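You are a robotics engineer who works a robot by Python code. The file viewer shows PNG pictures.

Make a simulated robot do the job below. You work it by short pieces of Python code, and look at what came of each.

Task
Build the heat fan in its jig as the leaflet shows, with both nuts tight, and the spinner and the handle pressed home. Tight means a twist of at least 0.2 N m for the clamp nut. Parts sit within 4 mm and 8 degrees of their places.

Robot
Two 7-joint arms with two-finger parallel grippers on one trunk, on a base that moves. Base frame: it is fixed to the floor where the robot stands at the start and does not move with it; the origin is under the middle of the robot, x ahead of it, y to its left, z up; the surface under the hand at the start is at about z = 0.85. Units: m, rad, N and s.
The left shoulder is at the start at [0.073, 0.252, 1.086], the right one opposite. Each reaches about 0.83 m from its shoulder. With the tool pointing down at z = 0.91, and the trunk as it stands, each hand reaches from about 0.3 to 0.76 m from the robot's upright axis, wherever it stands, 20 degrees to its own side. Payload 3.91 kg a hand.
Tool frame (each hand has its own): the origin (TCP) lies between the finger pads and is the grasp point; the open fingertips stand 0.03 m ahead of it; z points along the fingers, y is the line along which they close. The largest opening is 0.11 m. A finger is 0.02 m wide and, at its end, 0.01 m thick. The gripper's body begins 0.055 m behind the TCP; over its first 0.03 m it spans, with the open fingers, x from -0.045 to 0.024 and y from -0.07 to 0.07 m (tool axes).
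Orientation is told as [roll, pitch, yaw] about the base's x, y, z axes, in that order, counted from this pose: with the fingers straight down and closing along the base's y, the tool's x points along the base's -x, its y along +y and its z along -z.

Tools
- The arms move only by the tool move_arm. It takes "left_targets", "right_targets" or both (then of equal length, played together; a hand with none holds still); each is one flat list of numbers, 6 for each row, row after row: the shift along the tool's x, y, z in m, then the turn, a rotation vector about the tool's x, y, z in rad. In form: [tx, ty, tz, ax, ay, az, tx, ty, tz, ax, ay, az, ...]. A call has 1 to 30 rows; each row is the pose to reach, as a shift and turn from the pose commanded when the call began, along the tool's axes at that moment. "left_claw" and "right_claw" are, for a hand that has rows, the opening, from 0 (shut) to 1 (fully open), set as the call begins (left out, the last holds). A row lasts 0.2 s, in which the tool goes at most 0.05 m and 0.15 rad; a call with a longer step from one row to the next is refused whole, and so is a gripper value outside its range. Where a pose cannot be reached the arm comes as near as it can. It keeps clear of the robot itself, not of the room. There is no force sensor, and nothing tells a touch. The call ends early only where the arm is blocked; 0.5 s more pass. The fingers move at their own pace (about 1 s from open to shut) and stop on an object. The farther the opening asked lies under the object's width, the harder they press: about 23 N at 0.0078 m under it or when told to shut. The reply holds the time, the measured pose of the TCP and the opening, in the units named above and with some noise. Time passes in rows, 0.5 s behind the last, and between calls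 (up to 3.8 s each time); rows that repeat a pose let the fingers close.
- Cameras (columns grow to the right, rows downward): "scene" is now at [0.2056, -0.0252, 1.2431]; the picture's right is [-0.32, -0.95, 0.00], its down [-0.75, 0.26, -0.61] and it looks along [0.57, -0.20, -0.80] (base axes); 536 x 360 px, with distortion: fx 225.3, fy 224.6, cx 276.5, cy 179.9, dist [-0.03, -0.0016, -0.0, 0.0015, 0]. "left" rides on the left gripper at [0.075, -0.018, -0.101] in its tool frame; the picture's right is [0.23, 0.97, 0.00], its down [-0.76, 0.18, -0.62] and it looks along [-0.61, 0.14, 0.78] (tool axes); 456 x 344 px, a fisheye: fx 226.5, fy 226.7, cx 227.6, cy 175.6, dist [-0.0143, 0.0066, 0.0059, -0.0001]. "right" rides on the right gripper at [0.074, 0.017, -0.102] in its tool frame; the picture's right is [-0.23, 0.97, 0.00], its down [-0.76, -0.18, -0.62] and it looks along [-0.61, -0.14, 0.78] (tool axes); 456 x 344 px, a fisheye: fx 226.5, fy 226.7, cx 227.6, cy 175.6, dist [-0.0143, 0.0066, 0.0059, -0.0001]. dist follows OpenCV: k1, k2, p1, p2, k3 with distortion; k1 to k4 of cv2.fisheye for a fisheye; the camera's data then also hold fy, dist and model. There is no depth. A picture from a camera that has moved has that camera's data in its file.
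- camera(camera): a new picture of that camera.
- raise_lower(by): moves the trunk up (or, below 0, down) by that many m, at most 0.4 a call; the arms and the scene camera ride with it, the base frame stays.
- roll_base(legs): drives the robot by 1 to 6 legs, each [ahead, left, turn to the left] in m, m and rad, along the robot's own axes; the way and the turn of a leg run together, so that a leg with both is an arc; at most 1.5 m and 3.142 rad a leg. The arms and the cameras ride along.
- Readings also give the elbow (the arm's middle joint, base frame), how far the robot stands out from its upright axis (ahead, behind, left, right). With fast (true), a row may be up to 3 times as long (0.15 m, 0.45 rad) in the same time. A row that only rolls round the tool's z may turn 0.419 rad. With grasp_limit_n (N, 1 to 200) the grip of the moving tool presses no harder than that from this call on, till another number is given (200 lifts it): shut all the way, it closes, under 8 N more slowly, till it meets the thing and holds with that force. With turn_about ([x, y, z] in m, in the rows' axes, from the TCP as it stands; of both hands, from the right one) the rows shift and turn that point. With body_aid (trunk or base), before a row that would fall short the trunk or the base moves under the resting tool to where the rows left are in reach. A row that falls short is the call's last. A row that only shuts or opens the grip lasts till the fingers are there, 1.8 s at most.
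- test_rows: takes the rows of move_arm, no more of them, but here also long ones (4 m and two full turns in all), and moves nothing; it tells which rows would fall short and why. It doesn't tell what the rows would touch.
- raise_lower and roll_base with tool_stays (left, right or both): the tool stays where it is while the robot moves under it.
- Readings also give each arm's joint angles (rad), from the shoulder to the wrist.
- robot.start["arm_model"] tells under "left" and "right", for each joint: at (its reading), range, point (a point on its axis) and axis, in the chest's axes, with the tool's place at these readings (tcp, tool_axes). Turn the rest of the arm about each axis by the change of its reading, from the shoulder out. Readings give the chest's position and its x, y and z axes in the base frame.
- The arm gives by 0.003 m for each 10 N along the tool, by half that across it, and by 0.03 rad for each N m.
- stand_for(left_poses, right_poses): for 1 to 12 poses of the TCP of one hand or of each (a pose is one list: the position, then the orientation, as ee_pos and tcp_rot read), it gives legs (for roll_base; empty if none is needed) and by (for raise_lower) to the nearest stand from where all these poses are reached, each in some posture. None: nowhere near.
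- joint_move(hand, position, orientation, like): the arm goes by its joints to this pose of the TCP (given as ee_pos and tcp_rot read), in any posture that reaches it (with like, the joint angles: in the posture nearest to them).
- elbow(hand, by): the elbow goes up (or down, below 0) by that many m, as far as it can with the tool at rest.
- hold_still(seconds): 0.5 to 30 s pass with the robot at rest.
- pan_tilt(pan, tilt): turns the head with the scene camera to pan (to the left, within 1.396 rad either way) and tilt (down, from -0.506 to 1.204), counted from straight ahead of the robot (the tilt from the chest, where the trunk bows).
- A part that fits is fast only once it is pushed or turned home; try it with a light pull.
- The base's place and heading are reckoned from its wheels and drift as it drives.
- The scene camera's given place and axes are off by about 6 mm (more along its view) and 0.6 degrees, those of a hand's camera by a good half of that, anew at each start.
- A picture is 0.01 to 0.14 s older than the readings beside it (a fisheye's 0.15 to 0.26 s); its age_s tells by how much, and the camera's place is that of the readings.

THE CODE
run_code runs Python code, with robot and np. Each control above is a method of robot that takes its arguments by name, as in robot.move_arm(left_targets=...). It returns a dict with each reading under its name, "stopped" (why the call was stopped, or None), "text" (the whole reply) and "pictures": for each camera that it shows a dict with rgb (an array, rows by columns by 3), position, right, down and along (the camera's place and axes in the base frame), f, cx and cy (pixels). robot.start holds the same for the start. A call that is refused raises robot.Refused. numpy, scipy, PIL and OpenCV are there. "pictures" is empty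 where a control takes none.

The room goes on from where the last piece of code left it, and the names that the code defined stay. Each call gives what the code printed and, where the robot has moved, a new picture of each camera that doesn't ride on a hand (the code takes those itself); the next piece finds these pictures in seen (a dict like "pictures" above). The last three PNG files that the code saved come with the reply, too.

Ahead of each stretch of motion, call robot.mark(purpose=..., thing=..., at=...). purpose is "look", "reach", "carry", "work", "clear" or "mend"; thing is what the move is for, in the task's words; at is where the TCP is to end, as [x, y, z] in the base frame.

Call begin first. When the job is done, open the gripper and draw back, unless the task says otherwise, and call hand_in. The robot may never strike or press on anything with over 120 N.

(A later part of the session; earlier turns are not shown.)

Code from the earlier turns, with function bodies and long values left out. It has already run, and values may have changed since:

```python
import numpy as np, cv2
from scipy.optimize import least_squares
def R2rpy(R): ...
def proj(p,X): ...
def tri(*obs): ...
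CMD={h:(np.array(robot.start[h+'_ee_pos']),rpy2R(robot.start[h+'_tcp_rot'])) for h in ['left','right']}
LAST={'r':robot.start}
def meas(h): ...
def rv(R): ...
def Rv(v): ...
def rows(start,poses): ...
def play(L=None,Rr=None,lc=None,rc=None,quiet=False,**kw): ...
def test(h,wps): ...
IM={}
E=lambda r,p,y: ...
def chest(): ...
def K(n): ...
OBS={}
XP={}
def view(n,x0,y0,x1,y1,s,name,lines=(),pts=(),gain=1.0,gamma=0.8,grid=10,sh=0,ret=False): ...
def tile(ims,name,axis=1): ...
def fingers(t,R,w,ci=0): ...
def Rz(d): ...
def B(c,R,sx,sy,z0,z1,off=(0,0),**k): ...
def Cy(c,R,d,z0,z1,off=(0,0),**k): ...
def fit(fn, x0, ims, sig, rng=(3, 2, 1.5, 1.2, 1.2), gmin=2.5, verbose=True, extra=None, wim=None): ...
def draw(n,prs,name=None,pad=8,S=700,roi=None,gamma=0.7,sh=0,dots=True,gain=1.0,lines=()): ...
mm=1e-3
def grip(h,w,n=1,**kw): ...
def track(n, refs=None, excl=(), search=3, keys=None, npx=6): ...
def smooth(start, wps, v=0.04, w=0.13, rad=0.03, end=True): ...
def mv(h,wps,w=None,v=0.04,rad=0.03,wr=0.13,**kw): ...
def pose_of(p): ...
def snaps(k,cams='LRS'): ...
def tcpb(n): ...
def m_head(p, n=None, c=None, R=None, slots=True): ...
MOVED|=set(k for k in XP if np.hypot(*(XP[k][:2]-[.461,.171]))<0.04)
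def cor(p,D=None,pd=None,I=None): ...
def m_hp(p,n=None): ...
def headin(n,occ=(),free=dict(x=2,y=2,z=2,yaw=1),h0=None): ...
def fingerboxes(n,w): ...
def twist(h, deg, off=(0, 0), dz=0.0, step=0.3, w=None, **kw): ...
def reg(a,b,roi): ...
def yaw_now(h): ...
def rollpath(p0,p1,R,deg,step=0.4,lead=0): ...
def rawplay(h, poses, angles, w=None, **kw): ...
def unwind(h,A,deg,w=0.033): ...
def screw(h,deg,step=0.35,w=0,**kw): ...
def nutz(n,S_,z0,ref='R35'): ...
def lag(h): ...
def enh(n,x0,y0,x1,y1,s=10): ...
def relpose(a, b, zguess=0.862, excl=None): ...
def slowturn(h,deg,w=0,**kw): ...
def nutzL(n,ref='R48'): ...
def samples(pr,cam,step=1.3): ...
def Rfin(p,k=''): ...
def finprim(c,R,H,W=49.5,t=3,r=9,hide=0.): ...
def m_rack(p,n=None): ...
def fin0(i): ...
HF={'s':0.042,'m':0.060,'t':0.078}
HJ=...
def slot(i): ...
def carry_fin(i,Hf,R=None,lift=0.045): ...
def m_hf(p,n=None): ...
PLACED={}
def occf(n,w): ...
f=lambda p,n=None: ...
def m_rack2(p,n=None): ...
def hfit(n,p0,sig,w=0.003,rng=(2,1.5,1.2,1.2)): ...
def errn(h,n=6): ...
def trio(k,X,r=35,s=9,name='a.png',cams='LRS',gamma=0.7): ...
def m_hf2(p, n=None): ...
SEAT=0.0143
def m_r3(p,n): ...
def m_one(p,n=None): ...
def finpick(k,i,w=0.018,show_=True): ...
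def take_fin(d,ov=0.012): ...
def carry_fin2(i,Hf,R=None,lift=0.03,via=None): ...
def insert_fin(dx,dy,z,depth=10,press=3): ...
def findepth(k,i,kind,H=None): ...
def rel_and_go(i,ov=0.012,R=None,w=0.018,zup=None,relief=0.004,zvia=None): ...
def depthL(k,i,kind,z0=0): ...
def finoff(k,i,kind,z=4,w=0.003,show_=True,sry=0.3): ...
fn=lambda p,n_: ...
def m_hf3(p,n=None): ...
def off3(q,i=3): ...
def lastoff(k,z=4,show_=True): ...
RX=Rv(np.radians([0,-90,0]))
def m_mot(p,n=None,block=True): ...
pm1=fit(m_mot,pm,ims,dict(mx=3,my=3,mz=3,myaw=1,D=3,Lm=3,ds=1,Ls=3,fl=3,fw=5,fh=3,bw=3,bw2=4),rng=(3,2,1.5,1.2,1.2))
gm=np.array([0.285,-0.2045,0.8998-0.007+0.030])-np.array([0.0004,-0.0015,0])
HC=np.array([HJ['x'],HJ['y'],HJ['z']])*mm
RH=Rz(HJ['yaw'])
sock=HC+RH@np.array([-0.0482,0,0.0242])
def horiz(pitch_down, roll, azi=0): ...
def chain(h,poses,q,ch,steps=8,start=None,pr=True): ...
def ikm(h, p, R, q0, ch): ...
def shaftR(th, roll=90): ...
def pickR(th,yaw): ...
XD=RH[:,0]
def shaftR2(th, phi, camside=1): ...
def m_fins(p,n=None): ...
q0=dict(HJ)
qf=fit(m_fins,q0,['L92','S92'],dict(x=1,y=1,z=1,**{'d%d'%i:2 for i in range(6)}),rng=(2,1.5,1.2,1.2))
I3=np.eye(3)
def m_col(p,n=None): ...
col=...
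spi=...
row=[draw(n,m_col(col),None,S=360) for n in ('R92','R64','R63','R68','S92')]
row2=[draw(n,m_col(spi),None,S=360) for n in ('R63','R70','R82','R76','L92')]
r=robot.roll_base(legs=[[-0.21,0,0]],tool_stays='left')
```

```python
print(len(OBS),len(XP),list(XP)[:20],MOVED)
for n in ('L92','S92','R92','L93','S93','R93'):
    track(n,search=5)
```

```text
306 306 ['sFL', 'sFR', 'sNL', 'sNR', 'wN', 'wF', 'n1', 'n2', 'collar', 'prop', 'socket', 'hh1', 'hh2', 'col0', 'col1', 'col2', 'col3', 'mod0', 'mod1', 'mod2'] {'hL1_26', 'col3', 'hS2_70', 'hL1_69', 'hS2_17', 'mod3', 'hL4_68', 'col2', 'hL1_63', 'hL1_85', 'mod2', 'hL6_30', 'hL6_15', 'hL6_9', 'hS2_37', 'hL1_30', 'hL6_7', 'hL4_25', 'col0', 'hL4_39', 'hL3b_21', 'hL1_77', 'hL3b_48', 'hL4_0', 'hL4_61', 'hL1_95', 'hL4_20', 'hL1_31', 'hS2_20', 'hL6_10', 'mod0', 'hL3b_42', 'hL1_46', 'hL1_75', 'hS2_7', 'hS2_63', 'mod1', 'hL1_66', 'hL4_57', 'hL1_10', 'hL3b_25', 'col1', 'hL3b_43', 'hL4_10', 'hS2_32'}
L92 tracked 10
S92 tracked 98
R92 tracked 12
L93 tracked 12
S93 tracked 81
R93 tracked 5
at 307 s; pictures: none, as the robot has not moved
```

```python
def apply_drift(p,W):
    # W=(dx,dy,dyaw): wheel frame -> the frame in which the parts were measured
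    R=Rv([0,0,W[2]]); t=np.array([W[0],W[1],0]); q=dict(p)
    q['position']=R@p['position']+t
    for k in ('right','down','along'): q[k]=R@p[k]
    if 'tcp' in p: q['tcp']=(R@p['tcp'][0]+t,R@p['tcp'][1])
    return q
def resid(ns,W):
    o=[]
    for n in ns:
        c=cor(apply_drift(IM[n],W)); ks=[k for k in OBS if n in OBS[k] and k not in MOVED]
        o.append((proj(c,np.array([XP[k] for k in ks]))-np.array([OBS[k][n] for k in ks])))
    return o
for ns in (['S92'],['S93'],['L92'],['L93'],['R92'],['R93'],['S92','L92','R92'],['S93','L93','R93']):
    s=least_squares(lambda W:np.r_[np.concatenate(resid(ns,W*1e-3)).ravel(),W*0.02],np.zeros(3),loss='soft_l1',f_scale=0.4)
    W=s.x*1e-3; print(ns,np.round(s.x,2),'shift at jig',np.round((Rv([0,0,W[2]])@HC+[W[0],W[1],0]-HC)*1e3,2),'med',[np.round(np.median(np.linalg.norm(e,axis=1)),2) for e in resid(ns,W)])
for n,sg in (('L92',dict(x=4,z=4)),('L93',dict(x=4,z=4)),('S92',dict(x=4,y=4,yaw=1)),('S93',dict(x=4,y=4,yaw=1)),('R93',dict(x=4,y=4,yaw=1))):
    print(n,end=' '); fit(m_fins,qf,[n],sg,rng=(3,2,1.5,1.2,1.2))
```

```text
['S92'] [-0.04  0.08 -0.21] shift at jig [-0.06 -0.01 -0.  ] med [np.float64(0.12)]
['S93'] [-0.15 -0.07 -0.41] shift at jig [-0.18 -0.23  0.  ] med [np.float64(0.13)]
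['L92'] [-1.55 -0.43  4.78] shift at jig [-1.19  1.48  0.  ] med [np.float64(0.22)]
['L93'] [-0.23  1.11 -0.69] shift at jig [-0.29  0.83  0.  ] med [np.float64(0.22)]
['R92'] [-2.49 -2.16  6.79] shift at jig [-1.98  0.56  0.  ] med [np.float64(2.08)]
['R93'] [ -0.63   6.4  -17.63] shift at jig [-2.02 -0.65 -0.  ] med [np.float64(2.16)]
['S92', 'L92', 'R92'] [-0.32  0.43 -0.58] shift at jig [-0.36  0.2  -0.  ] med [np.float64(0.15), np.float64(1.01), np.float64(2.05)]
['S93', 'L93', 'R93'] [-0.1   0.86 -1.63] shift at jig [-0.22  0.21 -0.  ] med [np.float64(0.15), np.float64(0.38), np.float64(1.61)]
L92 x=400.65(0.06) z=947.61(0.06) | n 665 med 0.33
L93 x=400.31(0.06) z=946.70(0.06) | n 686 med 0.29
S92 x=399.54(0.11) y=-75.38(0.05) yaw=-6.29(0.09) | n 929 med 0.23
S93 x=399.43(0.26) y=-75.19(0.08) yaw=-6.36(0.15) | n 678 med 0.24
R93 x=398.95(0.12) y=-76.19(0.13) yaw=-6.54(0.14) | n 433 med 0.33
at 307 s; pictures: none, as the robot has not moved
```

```python
CMD['right']=(np.array([0.2838,-0.2036,0.9697]),E(0,0,-6.47)); CMD['left']=meas('left')
pm1['Ls']=28.5
pm2=fit(m_mot,pm1,['R93','R70','R63','R82','L93','S92','S93'],dict(mx=3,my=3,mz=3,myaw=1,D=3,Lm=3,ds=1,Ls=1,fl=3,fw=5,fh=3,bw=3,bw2=4),rng=(2,1.5,1.2,1.2))
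pm3=fit(m_mot,pm2,['R93'],dict(mx=3,my=3,myaw=1,D=2,ds=1,Ls=1,Lm=1),rng=(2,1.5,1.2,1.2))
t,R=tcpb('R93'); print('motor - tcp',np.array([pm3['mx'],pm3['my'],pm3['mz']])-t*1e3,np.degrees(R2rpy(R)))
a=draw('R93',m_mot(pm3),None,S=800,roi=(185,55,275,155))
b=view('R93',145,50,185,90,16,None,ret=True,gamma=0.7)
c=view('S93',295,145,350,190,12,None,ret=True,gamma=0.7)
tile([a,b,c],'a.png')
```

```text
mx=285.02(0.05) my=-205.24(0.08) mz=898.64(0.14) myaw=-7.37(0.13) D=27.59(0.13) Lm=34.32(0.12) ds=2.87(0.12) Ls=30.11(0.20) fl=34.45(0.26) fw=22.88(0.23) fh=16.77(0.25) bw=33.48(0.17) bw2=32.10(0.27) | n 1515 med 0.39
mx=284.87(0.12) my=-205.03(0.10) myaw=-6.90(0.19) D=26.01(0.23) Lm=34.76(0.28) ds=2.50(0.14) Ls=30.06(0.24) | n 287 med 0.39
motor - tcp [  2.1077   1.3124 -70.7195] [ 0.069   0.0878 -6.4807]
at 307 s; pictures: none, as the robot has not moved
```

```python
import os; print(os.getcwd(), a.shape, b.shape, c.shape)
tile([a,b,c],'m93.png'); print(os.path.getsize('m93.png'))
```

```text
/workdir/runs/start0 (800, 720, 3) (640, 640, 3) (540, 660, 3)
559995
at 307 s; pictures: none, as the robot has not moved
```

View /workdir/runs/start0/m93.png

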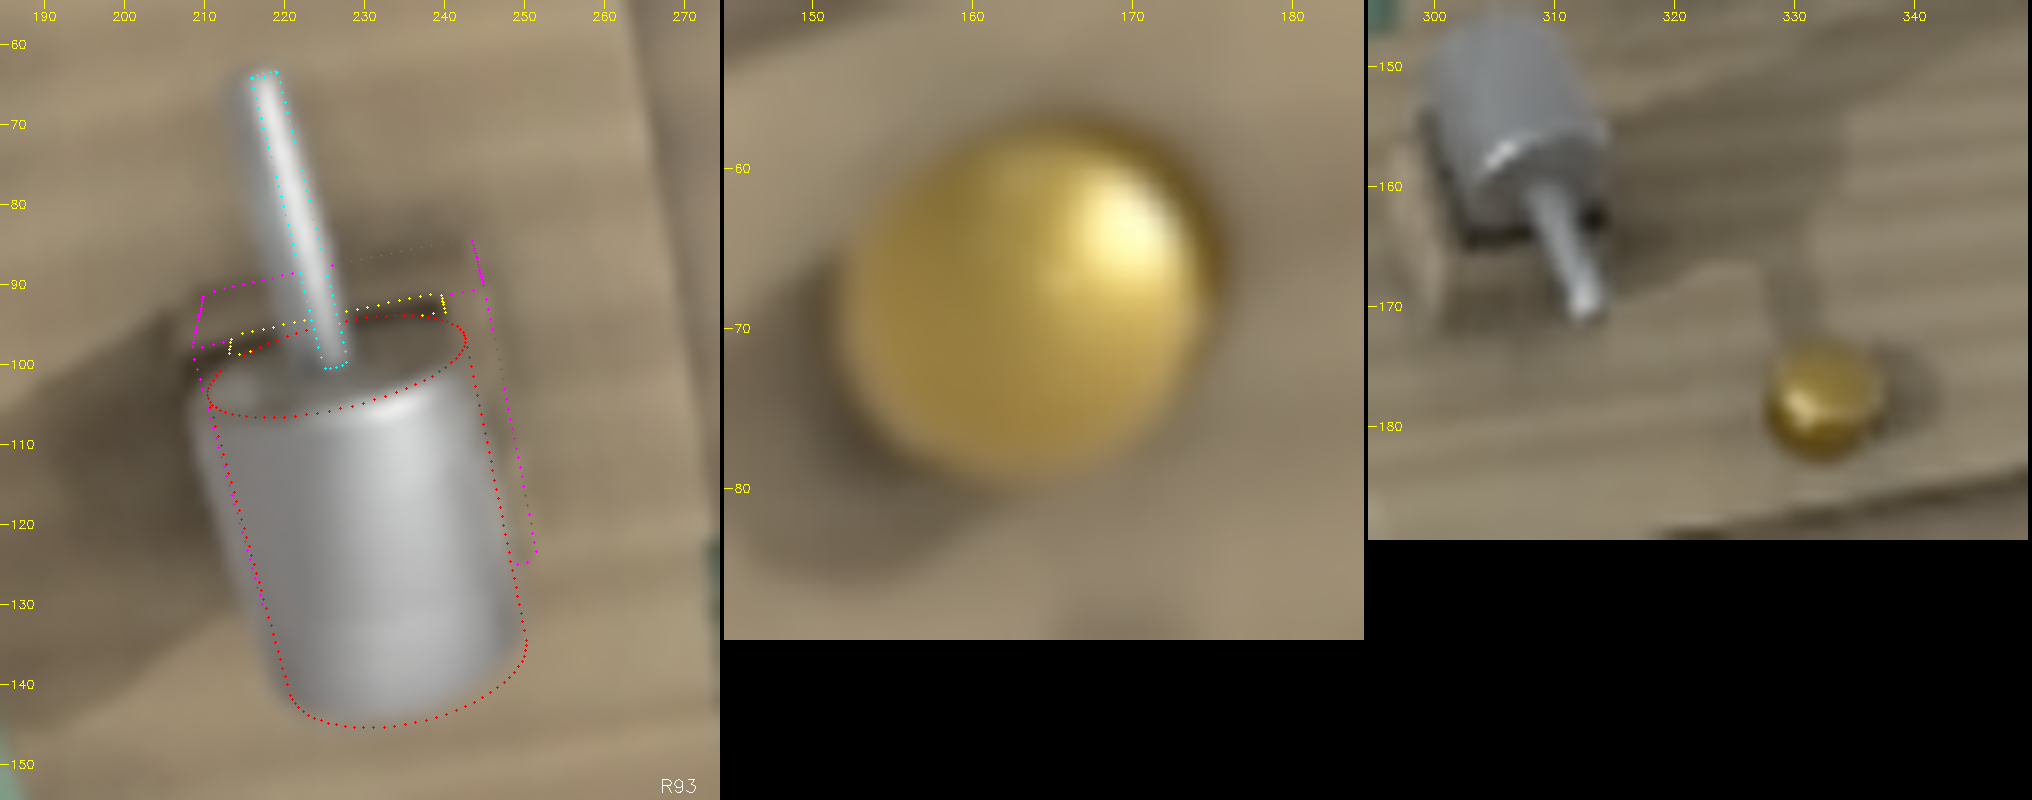

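```python
c0,Rc=CMD['right']; RM=E(0,0,-6.35)
g=c0+[0.0016,0.0004,-0.0477]
robot.mark(purpose='reach',thing='motor',at=[float(v) for v in g])
mv('right',[(g+[0,0,0.025],RM,0.02),(g,RM,0.012)],w=0.042,rad=0.008)
grip('right',0.018,1)
snaps(94,'LR')
w=LAST['r']['right_opening']
if 0.024<w<0.030:
    t=sock+[0,0,0.017+0.023+0.024]-np.array([0,-0.0018,0])
    robot.mark(purpose='carry',thing='motor',at=[float(t[0]),float(t[1]),float(t[2]-0.024)])
    mv('right',[(g+[0,0,0.03],RM,0.015),(g+[0.01,0.02,0.10],RM),(t-XD*0.022+[0,-0.02,0.012],RM),(t+[0,0,0.008],RM,0.02),(t,RM,0.006)],rad=0.015)
    snaps(95)
    trio(95,sock+[0,0,0.02],r=45,s=7);
```

```text
right t 308.2 pos [ 0.2852 -0.2037  0.9208] err mm [-0.2 -0.5 -1.2] rot err [ 0.0021  0.0008 -0.0022] open 0.0424 q [2.089, 0.775, -1.573, 1.866, -1.56, 1.573, -1.937] 
right t 308.7 pos [ 0.2853 -0.2037  0.9206] err mm [-0.1 -0.5 -1.4] rot err [ 0.0021  0.0008 -0.0022] open 0.0272 q [2.089, 0.775, -1.573, 1.866, -1.56, 1.573, -1.937] 
right t 311.4 pos [ 0.3524 -0.0698  1.0354] err mm [-0.  -1.7  0. ] rot err [ 0.0021  0.0008 -0.0022] open 0.0272 q [2.246, 0.29, -1.468, 1.333, -1.447, 1.754, -1.963]
at 311 s; pictures: scene, a.png
```

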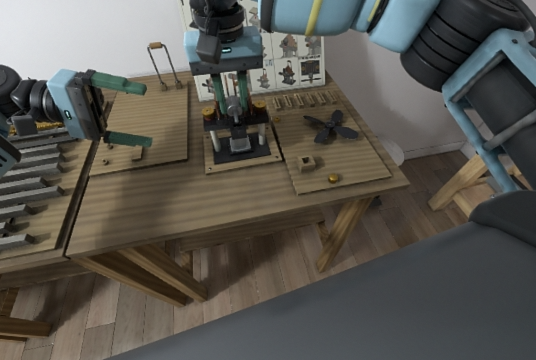

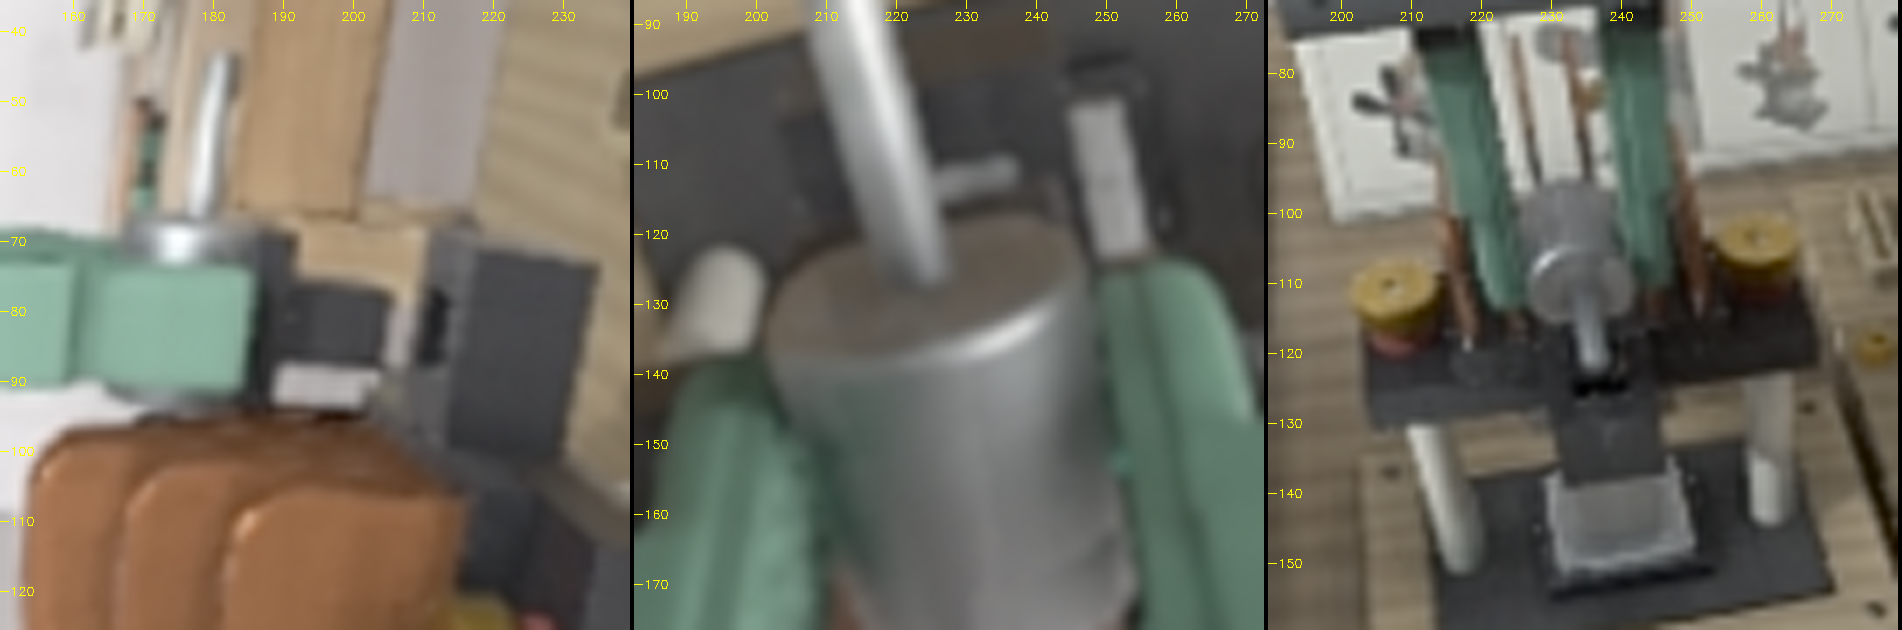

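```python
def m_hm(p,n=None):
    c=np.array([p['cx'],p['cy'],p['cz']])*mm; R=Rz(p['myaw'])@Rv(np.radians([0,p['mry'],0])); Ra=R@RX
    o=[Cy(c,Ra,p['D']*mm,-p['Lm']/2*mm,p['Lm']/2*mm),Cy(c,Ra,p['ds']*mm,p['Lm']/2*mm,(p['Lm']/2+p['Ls'])*mm),
       B(c,R,p['fl']*mm,p['fw']*mm,-p['fh']*mm,-p['fh0']*mm),B(c,R,p['pw']*mm,p['pw']*mm,-(p['fh']+p['pl'])*mm,-p['fh']*mm,off=(p['po']*mm,0))]
    return o+m_fins(p)
t,R=tcpb('R95'); c=(t+[0,0,-0.023])*1e3
q0=dict(qf); q0.update({'d%d'%i:0.8 for i in range(6)}); q0.update(cx=c[0],cy=c[1],cz=c[2],myaw=-6.35,mry=0,D=28,Lm=34,ds=5,Ls=30,fl=34,fw=22,fh=17,fh0=10,pw=14,pl=18,po=0)
def offm(q): return Rz(q['yaw']).T@(np.array([q['cx'],q['cy'],q['cz']])-np.array([q['x'],q['y'],q['z']]))
fn=lambda p,n:m_hm(p)+occf('R95',0.028)
qL=fit(fn,q0,['L95'],dict(x=2,z=2,cx=2,cz=2,Lm=1,Ls=1.5,fl=1,fh=1,pw=1,pl=2,po=1,mry=0.5,sox=1,so=1),rng=(2,1.5,1.2,1.2)); print('L',offm(qL))
q1=dict(qL); q1.update(x=qf['x'],z=qf['z'])
qR=fit(fn,q1,['R95'],dict(x=2,y=2,cx=2,cy=2,yaw=0.5,myaw=0.5),rng=(2,1.5,1.2,1.2)); print('R',offm(qR))
qS=fit(fn,q1,['S95'],dict(x=2,y=2,cx=2,cy=2),rng=(2,1.5,1.2,1.2)); print('S',offm(qS))
tile([draw('L95',fn(qL,0),None,S=660,roi=(160,38,240,110)),draw('R95',fn(qR,0),None,S=660,roi=(170,70,280,170),gamma=0.5,gain=1.5),draw('S95',fn(qS,0),None,S=660,roi=(200,90,270,150),gamma=0.5,gain=1.5)],'a.png')
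```

```text
x=400.44(0.07) z=946.76(0.07) so=15.02(0.46) sox=48.83(0.26) cx=352.43(0.15) cz=1013.54(0.28) mry=0.27(0.40) Lm=33.63(0.32) Ls=30.71(0.46) fl=34.32(0.46) fh=17.83(0.46) pw=14.54(0.34) pl=19.17(0.49) po=0.05(0.30) | n 836 med 0.37
L [-48.3511   0.3479  66.7826]
x=400.06(0.09) y=-75.34(0.05) yaw=-6.25(0.07) cx=352.21(0.07) cy=-69.86(0.08) myaw=-5.73(0.15) | n 581 med 0.35
R [-48.1623   0.236   66.0328]
x=399.74(0.29) y=-75.35(0.11) cx=352.71(0.42) cy=-69.66(0.24) | n 394 med 0.2
S [-47.3689   0.3709  66.0328]
at 311 s; pictures: a.png
```

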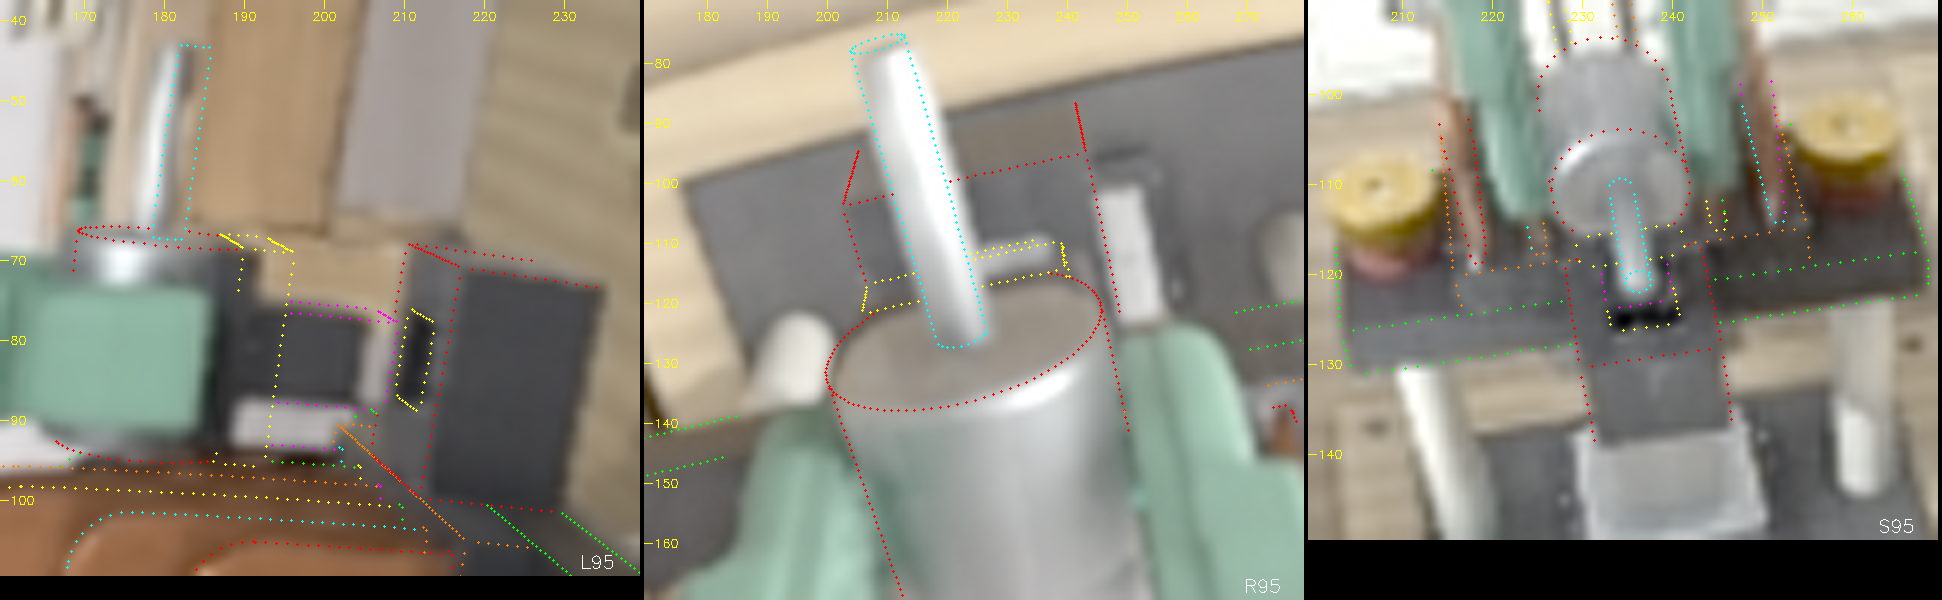

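```python
q0.update(cz=1016.0,fh=16.5,pl=18,Ls=30.5,x=400.4,z=946.8)
qL=fit(fn,q0,['L95'],dict(x=2,z=2,cx=2,cz=2,Lm=1,Ls=1.5,fl=1,fh=1,pw=1,pl=2,po=1,mry=0.5,sox=0.3,so=0.5,D=0.5),rng=(1.5,1.2,1.2)); print('L',offm(qL))
q1=dict(qL); q1.update(x=qf['x'],z=qf['z']); q1['cz']+=qf['z']-qL['z']
qR=fit(fn,q1,['R95'],dict(x=2,y=2,cx=2,cy=2,yaw=0.5,myaw=0.5,cz=1),rng=(2,1.5,1.2,1.2)); print('R',offm(qR))
qS=fit(fn,q1,['S95'],dict(x=2,y=2,cx=2,cy=2),rng=(2,1.5,1.2,1.2)); print('S',offm(qS))
tile([draw('L95',fn(qL,0),None,S=660,roi=(160,38,240,110)),draw('R95',fn(qR,0),None,S=660,roi=(170,70,280,170),gamma=0.6,gain=1.2),draw('S95',fn(qS,0),None,S=660,roi=(200,90,270,150),gamma=0.6,gain=1.2)],'a.png')
```

```text
x=400.45(0.07) z=946.64(0.07) so=15.06(0.38) sox=48.50(0.21) cx=352.56(0.15) cz=1016.46(0.24) mry=-0.26(0.36) D=28.08(0.43) Lm=33.53(0.31) Ls=30.95(0.50) fl=33.09(0.53) fh=15.93(0.36) pw=14.40(0.29) pl=19.40(0.42) po=-0.17(0.27) | n 859 med 0.37
L [-48.228    0.3618  69.821 ]
x=400.06(0.09) y=-75.38(0.05) yaw=-6.28(0.07) cx=352.20(0.16) cy=-69.80(0.12) cz=1017.76(0.38) myaw=-6.30(0.18) | n 541 med 0.33
R [-48.179    0.3104  70.2541]
x=399.68(0.29) y=-75.34(0.11) cx=349.19(0.45) cy=-69.25(0.23) | n 405 med 0.23
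S [-50.8522   0.3775  69.821 ]
at 311 s; pictures: a.png
```

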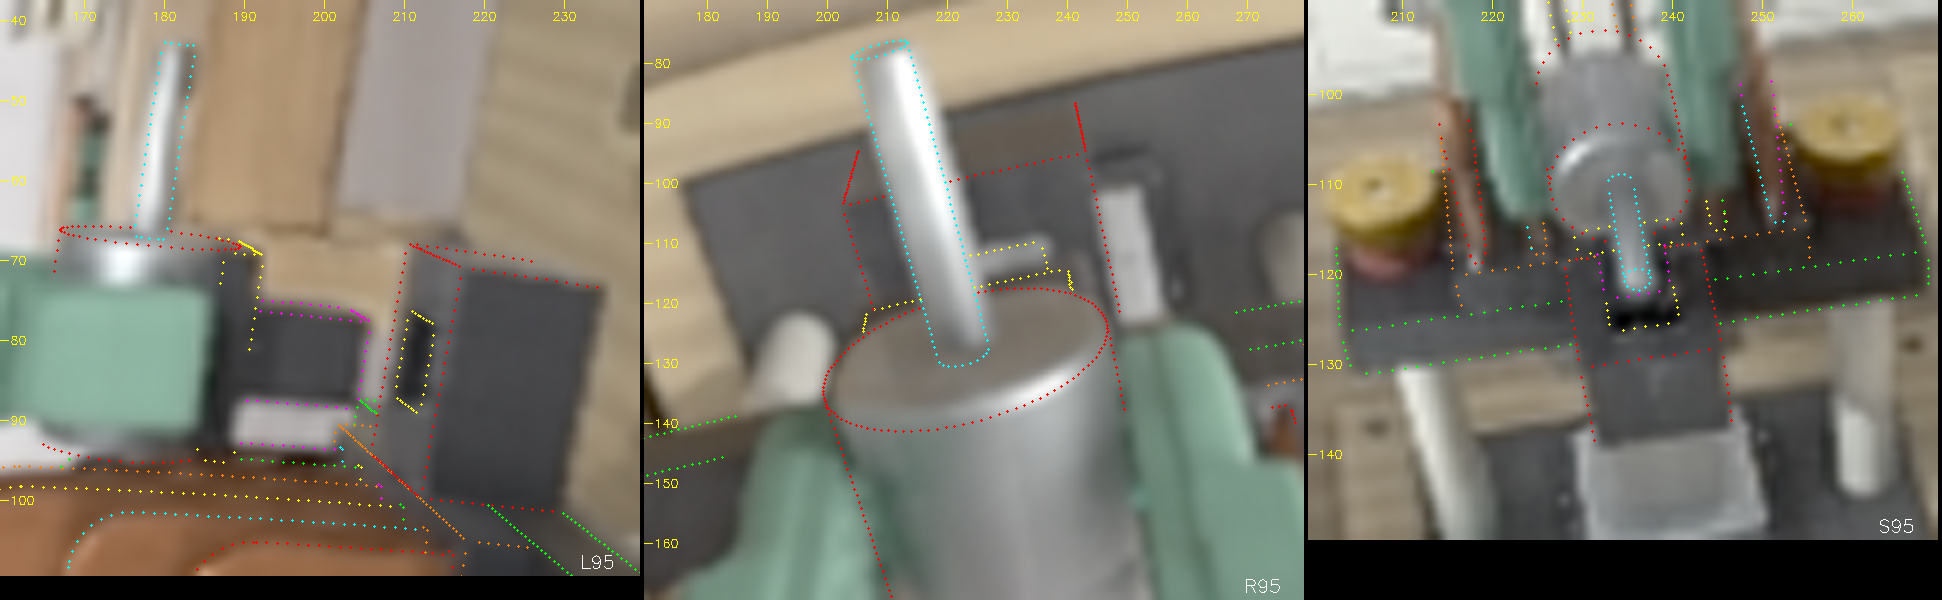

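```python
c0,Rc=CMD['right']; d=np.array([0,-0.00015,0])
mv('right',[(c0+d+[0,0,-0.007],Rc,0.005),(c0+d+[0,0,-0.0135],Rc,0.002)],rad=0.001)
snaps(96)
def motz(k,z0):
    q=dict(qL); q.update(cz=qL['z']+z0)
    fn=lambda p,n:m_hm(p)+occf('R%d'%k,0.028)
    q=fit(fn,q,['L%d'%k],dict(x=2,z=2,cx=2,cz=3),rng=(2,1.5,1.2,1.2)); print('L',offm(q))
    q1=dict(q); q1.update(x=qf['x'],z=qf['z']); q1['cz']+=qf['z']-q['z']
    qR=fit(fn,q1,['R%d'%k],dict(x=2,y=2,cx=2,cy=2,yaw=0.5,myaw=0.5,cz=1),rng=(2,1.5,1.2,1.2)); print('R',offm(qR))
    tile([draw('L%d'%k,fn(q,0),None,S=660,roi=(160,38,240,110)),draw('R%d'%k,fn(qR,0),None,S=660,roi=(170,70,280,170),gamma=0.6,gain=1.2)],'a.png'); return q,qR
_=motz(96,57.5)
```

```text
right t 312.7 pos [ 0.3523 -0.0702  1.0219] err mm [-0.1 -1.9  0. ] rot err [ 0.0021  0.0008 -0.0022] open 0.0272 q [2.225, 0.297, -1.477, 1.351, -1.461, 1.733, -1.958] 
x=400.02(0.07) z=947.03(0.08) cx=352.13(0.11) cz=1003.52(0.18) | n 703 med 0.38
L [-48.2417   0.3603  56.4933]
x=399.77(0.09) y=-75.77(0.05) yaw=-6.27(0.07) cx=351.52(0.18) cy=-70.14(0.12) cz=1003.74(0.40) myaw=-5.92(0.18) | n 537 med 0.33
R [-48.5788   0.3168  56.2336]
at 313 s; pictures: scene, a.png
```

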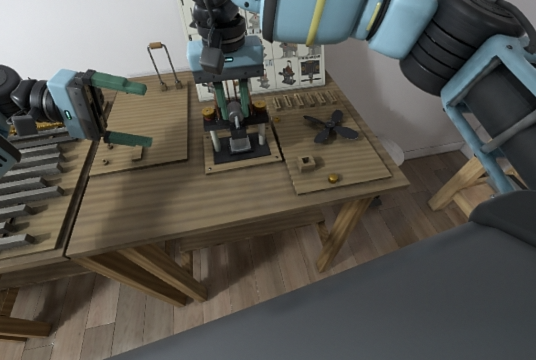

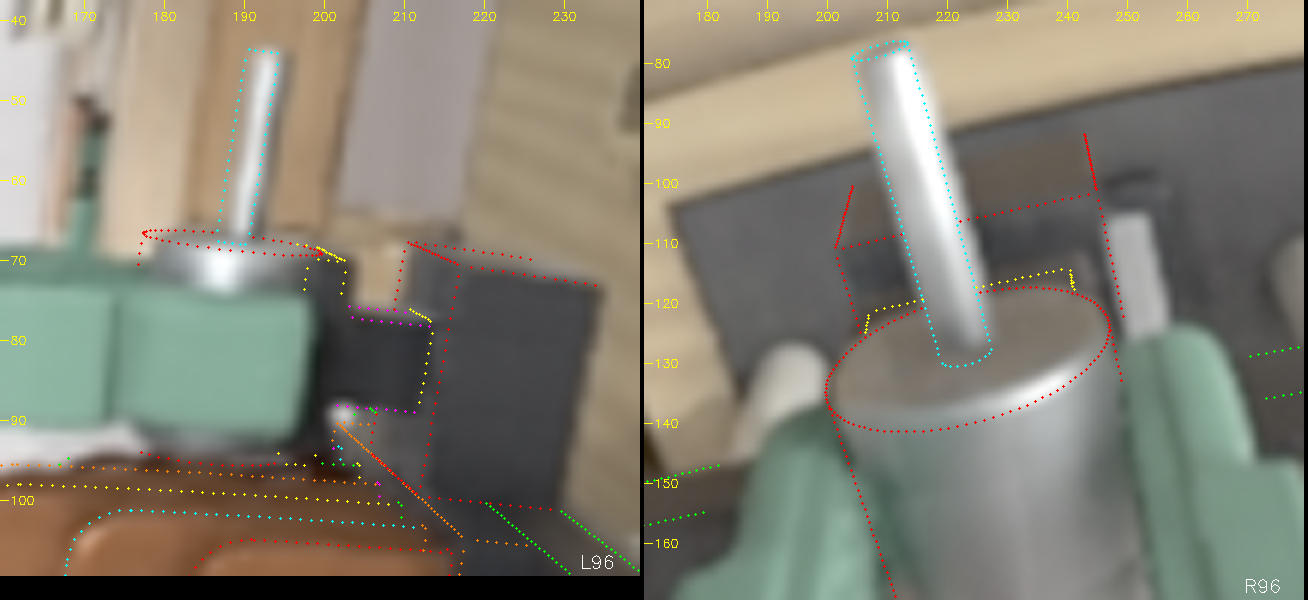

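```python
c0,Rc=CMD['right']
mv('right',[(c0+[0,0,-0.0195],Rc,0.006)])
snaps(97)
qm,qmR=motz(97,41)
```

```text
right t 313.7 pos [ 0.3526 -0.0696  1.0085] err mm [ 0.2 -1.3  6.1] rot err [ 0.0019 -0.0012 -0.0022] open 0.0272 q [2.204, 0.302, -1.484, 1.361, -1.478, 1.714, -1.957] 
x=398.78(0.07) z=946.93(0.07) cx=351.65(0.14) cz=988.19(0.19) | n 647 med 0.37
L [-47.4777   0.4466  41.2587]
x=401.07(0.07) y=-75.28(0.05) yaw=-6.16(0.07) cx=353.03(0.17) cy=-70.09(0.10) cz=986.55(0.26) myaw=-5.61(0.15) | n 580 med 0.35
R [-48.3241  -0.0028  39.0367]
at 314 s; pictures: scene, a.png
```

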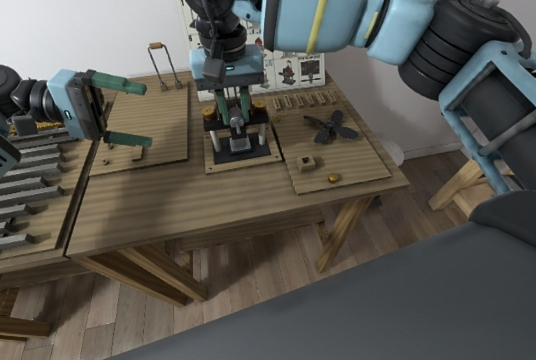

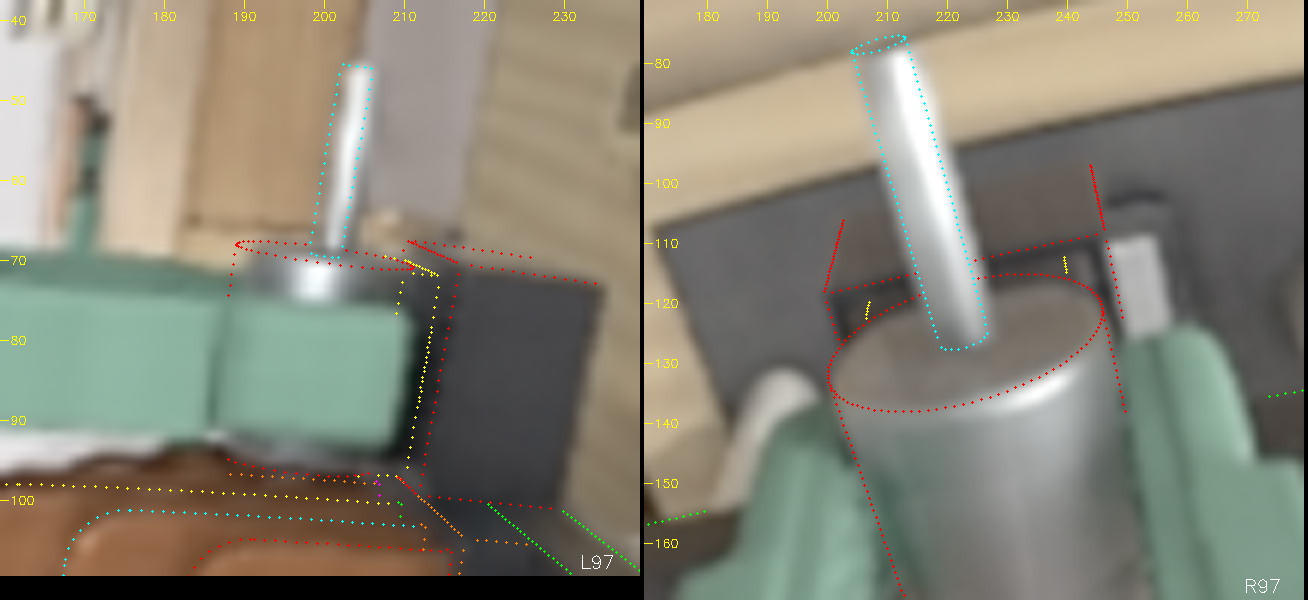

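```python
TH=10
RC=pickR(-TH,-96); RS=shaftR2(TH,0,-1)
AX=HC+RH@np.array([-0.0482,0,0.0405]); TIP=AX-XD*(0.017+0.0305); ROOT=AX-XD*0.017; print(TIP,ROOT)
# part's underside centre in the tool frame
dT=RC.T@np.array([0,0,-1.]); print(dT,RS@dT)
def part_in_tool(th,s=0.006,gap=0.0008):
    d=np.array([-np.sin(np.radians(th)),0,np.cos(np.radians(th))]); e=np.array([np.cos(np.radians(th)),0,np.sin(np.radians(th))])
    return np.array([-0.010,0,0.030])+d*gap+e*s
HCo=part_in_tool(TH); print(HCo)
gc=np.array([0.4712,-0.1983,0.861])-RC@HCo
ts=TIP-XD*0.006-RS@HCo
c0,Rc=CMD['right']
wp=[(c0+[0,0,0.045],Rc),(c0+[0.0,-0.09,0.045],E(0,0,-25)),(gc+[0,0,0.06],RC),(gc,RC),(gc+[0,0,0.04],RC),([0.36,-0.20,0.99],RC@Rv(rv(RC.T@RS)*0.4)),(ts-XD*0.03+[0,-0.05,0.005],RC@Rv(rv(RC.T@RS)*0.85)),(ts-XD*0.02,RS),(ts,RS),(ts+XD*0.036,RS)]
test('right',wp)
chain('right',[('w%d'%i,p,R) for i,(p,R) in enumerate(wp)],np.array(LAST['r']['right_joint angles']),chest(),start=CMD['right']);
```

```text
[ 0.3052 -0.0646  0.9877] [ 0.3355 -0.068   0.9877]
[-0.1736  0.      0.9848] [ 0.9939 -0.1106 -0.    ]
[-0.0042  0.      0.0318]
every row is in reach
  w0         [ 2.26  0.28 -1.46  1.31 -1.44  1.77 -1.97] err 0.000 elbow [ 0.18 -0.32  1.17] wrist [ 0.35 -0.07  1.24]
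  w1         [ 2.27  0.5  -1.46  1.44 -1.43  1.79 -1.74] err 0.000 elbow [ 0.16 -0.39  1.17] wrist [ 0.35 -0.16  1.24]
  w2         [ 2.11  0.36 -1.5   0.82 -1.46  1.55 -1.  ] err 0.000 elbow [ 0.18 -0.34  1.12] wrist [ 0.47 -0.23  1.14]
  w3         [ 2.01  0.36 -1.52  0.82 -1.49  1.46 -1.02] err 0.000 elbow [ 0.18 -0.34  1.09] wrist [ 0.47 -0.23  1.08]
  w4         [ 2.07  0.36 -1.51  0.82 -1.47  1.52 -1.  ] err 0.000 elbow [ 0.18 -0.34  1.11] wrist [ 0.47 -0.23  1.12]
  w5         [ 2.28  0.66 -1.69  1.87 -1.94  1.58 -0.79] err 0.000 elbow [ 0.13 -0.43  1.16] wrist [ 0.27 -0.16  1.15]
  w6         [ 2.39  0.29 -2.    2.41 -2.47  2.   -0.64] err 0.000 elbow [ 0.17 -0.32  1.2 ] wrist [ 0.07 -0.06  1.06]
  w7         [ 2.43  0.09 -2.15  2.33 -2.64  2.   -0.73] err 0.000 elbow [ 0.18 -0.26  1.21] wrist [ 0.06 -0.04  1.02]
  w8         [ 2.44  0.11 -2.17  2.29 -2.67  1.93 -0.76] err 0.000 elbow [ 0.18 -0.27  1.21] wrist [ 0.08 -0.04  1.02]
  w9         [ 2.46  0.15 -2.21  2.2  -2.71  1.81 -0.8 ] err 0.000 elbow [ 0.17 -0.28  1.21] wrist [ 0.12 -0.04  1.02]
at 314 s; pictures: scene
```

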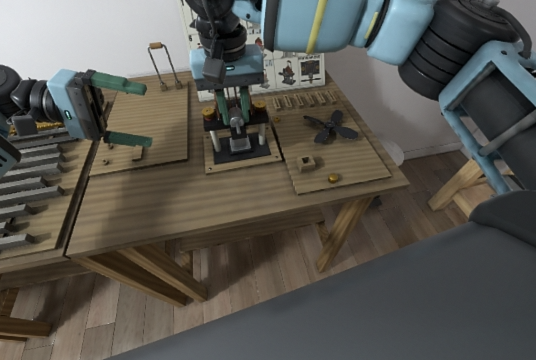

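```python
c0,Rc=CMD['right']
robot.mark(purpose='clear',thing='motor',at=[float(c0[0]),float(c0[1]),float(c0[2]+0.048)])
ps=[(c0+[0,0,0.0045*f],Rc) for f in (0.6,1,1)]
ps+=smooth(ps[-1],[(c0+[0,0,0.044],Rc,0.02),(c0+[-0.002,-0.014,0.050],Rc,0.02)],rad=0.008)
play(Rr=ps,rc=0.037/0.11,quiet=True)
BRc=np.array([0.0,-0.0018,0])
robot.mark(purpose='reach',thing='collar',at=[float(v) for v in gc])
mv('right',[(c0+[0.0,-0.10,0.048],E(0,0,-20)),(gc+[-0.02,-0.005,0.085],RC),(gc-BRc+[0,0,0.020],RC,0.02)],w=0.028,rad=0.025)
snaps(98)
n='R98'; t,R=tcpb(n)
fn=lambda p,n_:m_col(p)+occf(n,0.028)
qc=fit(fn,col,[n],dict(x=3,y=3),rng=(3,2,1.5,1.2))
print('needed move mm',(np.array([qc['x'],qc['y'],861])*mm-(t+R@HCo))*1e3,np.degrees(rv(R@RC.T)))
a=draw(n,fn(qc,n),None,S=700,roi=(185,85,275,175),lines=fingers(t,R,0.031,1))
b=view('L98',170,35,240,105,10,None,ret=True,gamma=0.7)
tile([a,b],'a.png')
```

```text
right t 319.9 pos [ 0.4719 -0.1997  0.9126] err mm [ 0.8 -1.8 -0.5] rot err [-0.0035  0.0004 -0.0045] open 0.0281 q [2.077, 0.363, -1.597, 0.829, -1.41, 1.457, -1.007] 
x=471.78(0.08) y=-198.60(0.10) | n 102 med 0.15
needed move mm [ -0.2494   0.2025 -20.2199] [-0.1902  0.0662 -0.189 ]
at 320 s; pictures: scene, a.png
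```

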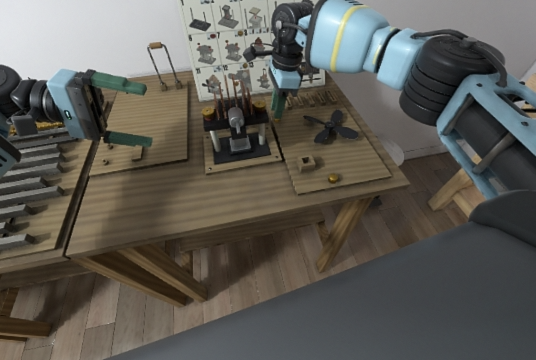

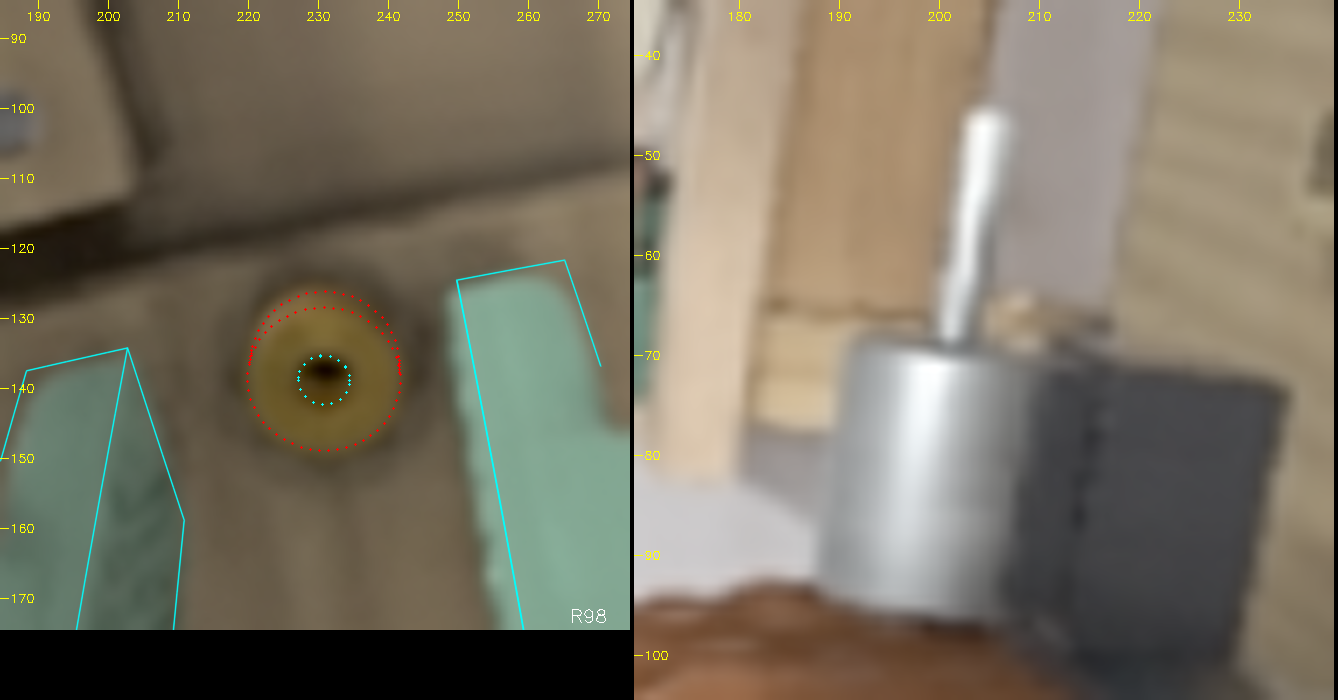

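```python
c0,Rc=CMD['right']
g=c0+[-0.0002,0.0002,-0.0200]
mv('right',[(g+[0,0,0.006],Rc,0.012),(g,Rc,0.005)],rad=0.003)
grip('right',0.007,1)
snaps(99,'RS')
n='R99'; t,R=tcpb(n)
fn=lambda p,n_:m_col(p)+occf(n,0.016)
qc=fit(fn,qc,[n],dict(x=3,y=3),rng=(2,1.5,1.2))
Hin=R.T@(np.array([qc['x'],qc['y'],861])*mm-t); print('collar underside in tool',Hin*1e3,'axis',R.T@[0,0,-1])
draw(n,fn(qc,n),'a.png',S=700,roi=(190,105,270,185),lines=fingers(t,R,0.018,1));
```

```text
right t 320.7 pos [ 0.4703 -0.1994  0.8927] err mm [-0.6 -1.7 -0.4] rot err [-0.0035  0.0004 -0.0025] open 0.0281 q [2.046, 0.365, -1.602, 0.831, -1.419, 1.426, -1.009] 
right t 321.3 pos [ 0.4695 -0.2009  0.893 ] err mm [-1.4 -3.2 -0.1] rot err [ 0.0062 -0.0026 -0.0008] open 0.0152 q [2.044, 0.37, -1.599, 0.838, -1.417, 1.421, -1.011] 
x=470.20(0.15) y=-198.82(0.12) | n 69 med 0.47
collar underside in tool [-4.6794  0.949  31.3877] axis [-0.1791 -0.0016  0.9838]
at 321 s; pictures: scene, a.png
```

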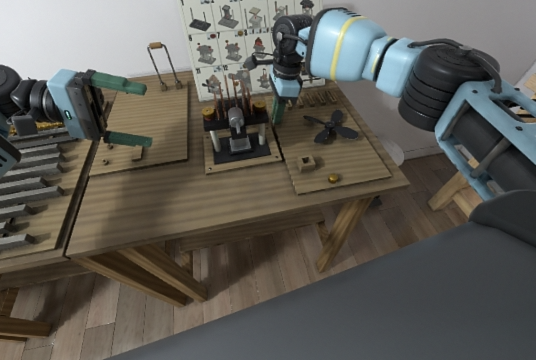

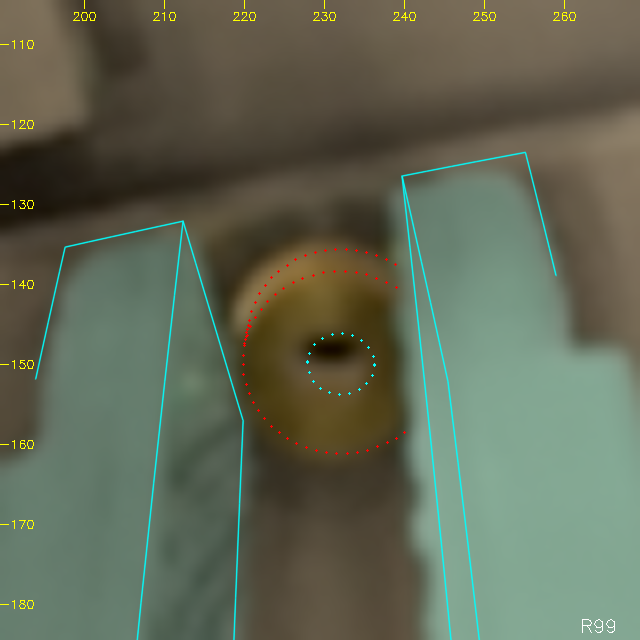

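```python
def boxpts(x0,x1,y0,y1,z0,z1,st=0.012):
    g=[np.linspace(a,b,max(2,int(np.ceil((b-a)/st))+1)) for a,b in ((x0,x1),(y0,y1),(z0,z1))]
    return np.stack(np.meshgrid(*g,indexing='ij'),-1).reshape(-1,3)
def handpts(h,w):
    s=1 if h=='right' else -1
    return {'fingers':np.r_[boxpts(-.011,.011,w/2,w/2+.017,-.055,.0,0.008),boxpts(-.011,.011,-w/2-.017,-w/2,-.055,.0,0.008),boxpts(-.01,.01,w/2,w/2+.0115,0,.03,0.006),boxpts(-.01,.01,-w/2-.0115,-w/2,0,.03,0.006)],
            'body':np.r_[boxpts(-.045,.026,-.07,.07,-.125,-.055),boxpts(-.05,.05,-.05,.05,-.24,-.125,0.02)],
            'cam':boxpts(.045,.105,s*.017-.028,s*.017+.028,-.15,-.085)}
def obstacles(motor=True,prop_on=False,prop_tray=True):
    o={'head':B(HC,RH,0.058,0.140,0,0.031),'fins':B(HC,RH,0.051,0.074,0.024,0.095),'ledge':B(HC,RH,0.02,0.068,0,0.02,off=(0.039,0)),'boss':B(HC,RH,0.04,0.032,0,0.0245,off=(-0.048,0)),
       'stand':B(HC,RH,0.03,0.125,-0.09,0),'jig':B(HC,RH,0.125,0.165,-0.097,-0.075),'table':B(np.array([0.55,0,0.85]),RH,0.74,1.2,-0.03,0.011),'block':B(np.array([0.285,-0.205,0.861]),RH,0.034,0.034,0,0.022)}
    if motor: o['motor']=B(AX,RH,0.034,0.028,-0.016,0.014); o['shaft']=B(AX,RH,0.031,0.005,-0.0025,0.0025,off=(-0.0325,0))
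    if prop_tray: o['prop']=B(np.array([0.3825,-0.316,0.861]),I3,0.15,0.15,0,0.026)
    if prop_on: o['propon']=B(AX,RH,0.016,0.15,-0.075,0.075,off=(-0.029,0))
    return o
def sdist(b,P):
    q=np.abs((P-b['c'])@b['R'])-b['h']; return np.linalg.norm(np.maximum(q,0),axis=1)+np.minimum(q.max(1),0)
def sweep(h,ps,w,obs,extra=None,lim=0.03):
    hp=handpts(h,w); 
    if extra is not None: hp['part']=extra
    if h=='right':
        t,R=CMD['left']; obs=dict(obs); obs['lefthand']=B(t,R,0.03,0.15,-0.06,0.032); obs['leftbody']=B(t,R,0.12,0.15,-0.2,-0.055,off=(0.02,0))
    best={}
    for i,(p,R) in enumerate(ps):
        for k,P in hp.items():
            X=p+P@R.T
            for j,b in obs.items():
                d=sdist(b,X).min()
                if d<best.get((k,j),(9,))[0]: best[(k,j)]=(d,i)
    print(len(ps),'rows;',', '.join('%s-%s %.0f mm (row %d)'%(k,j,d*1e3,i) for (k,j),(d,i) in sorted(best.items(),key=lambda a:a[1][0]) if d<lim))
HCo=np.array([-0.0047,0,0.0314]); 
ts=TIP-XD*0.006-RS@HCo
c0,Rc=CMD['right']; rot=lambda u:Rc@Rv(rv(Rc.T@RS)*u)
wps=[(c0+[0,0,0.025],Rc,0.015),(c0+[-0.04,-0.02,0.075],rot(0.08)),([0.32,-0.19,0.995],rot(0.55)),(ts-XD*0.018+[0,-0.045,0.003],rot(0.92)),(ts-XD*0.014,RS,0.02),(ts,RS,0.008)]
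ps=smooth(CMD['right'],wps,rad=0.025)
sweep('right',ps[3:],0.016,obstacles())
r=robot.test_rows(right_targets=rows(CMD['right'],ps[:30])); print(r['text'])
```

```text
20 rows; cam-fins 6 mm (row 2), fingers-shaft 9 mm (row 19), body-fins 18 mm (row 6)
every row is in reach
at 321 s; pictures: scene
```

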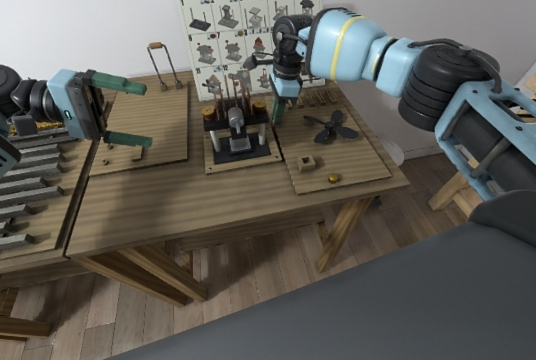

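```python
wps=[(c0+[0,0,0.025],Rc,0.015),(c0+[-0.03,-0.06,0.075],rot(0.08)),([0.31,-0.225,0.995],rot(0.55)),(ts-XD*0.02+[0,-0.05,0.003],rot(0.92)),(ts-XD*0.014,RS,0.02),(ts,RS,0.008)]
ps=smooth(CMD['right'],wps,rad=0.025)
sweep('right',ps[3:],0.016,obstacles(),lim=0.04)
r=robot.test_rows(right_targets=rows(CMD['right'],ps[:30])); print(r['text'])
if r['text'].startswith('every'):
    robot.mark(purpose='carry',thing='collar',at=[float(v) for v in ROOT-RS@HCo])
    play(Rr=ps)
    snaps(100)
    tile([IM[c+'100']['rgb'].astype(np.uint8) for c in 'LR'],'a.png')
    trio(100,TIP,r=35,s=9,name='b.png');
```

```text
21 rows; fingers-shaft 9 mm (row 20), cam-fins 11 mm (row 4), fingers-prop 35 mm (row 0), fingers-motor 37 mm (row 20), fingers-boss 37 mm (row 20), cam-table 39 mm (row 20)
every row is in reach
right t 326.5 pos [ 0.2665 -0.0621  0.9891] err mm [-1.2 -1.7  0.6] rot err [ 0.0017  0.0011 -0.0003] open 0.0152 q [2.573, 0.026, -2.265, 2.295, -2.559, 1.848, -0.607]
at 327 s; pictures: scene, a.png, b.png
```

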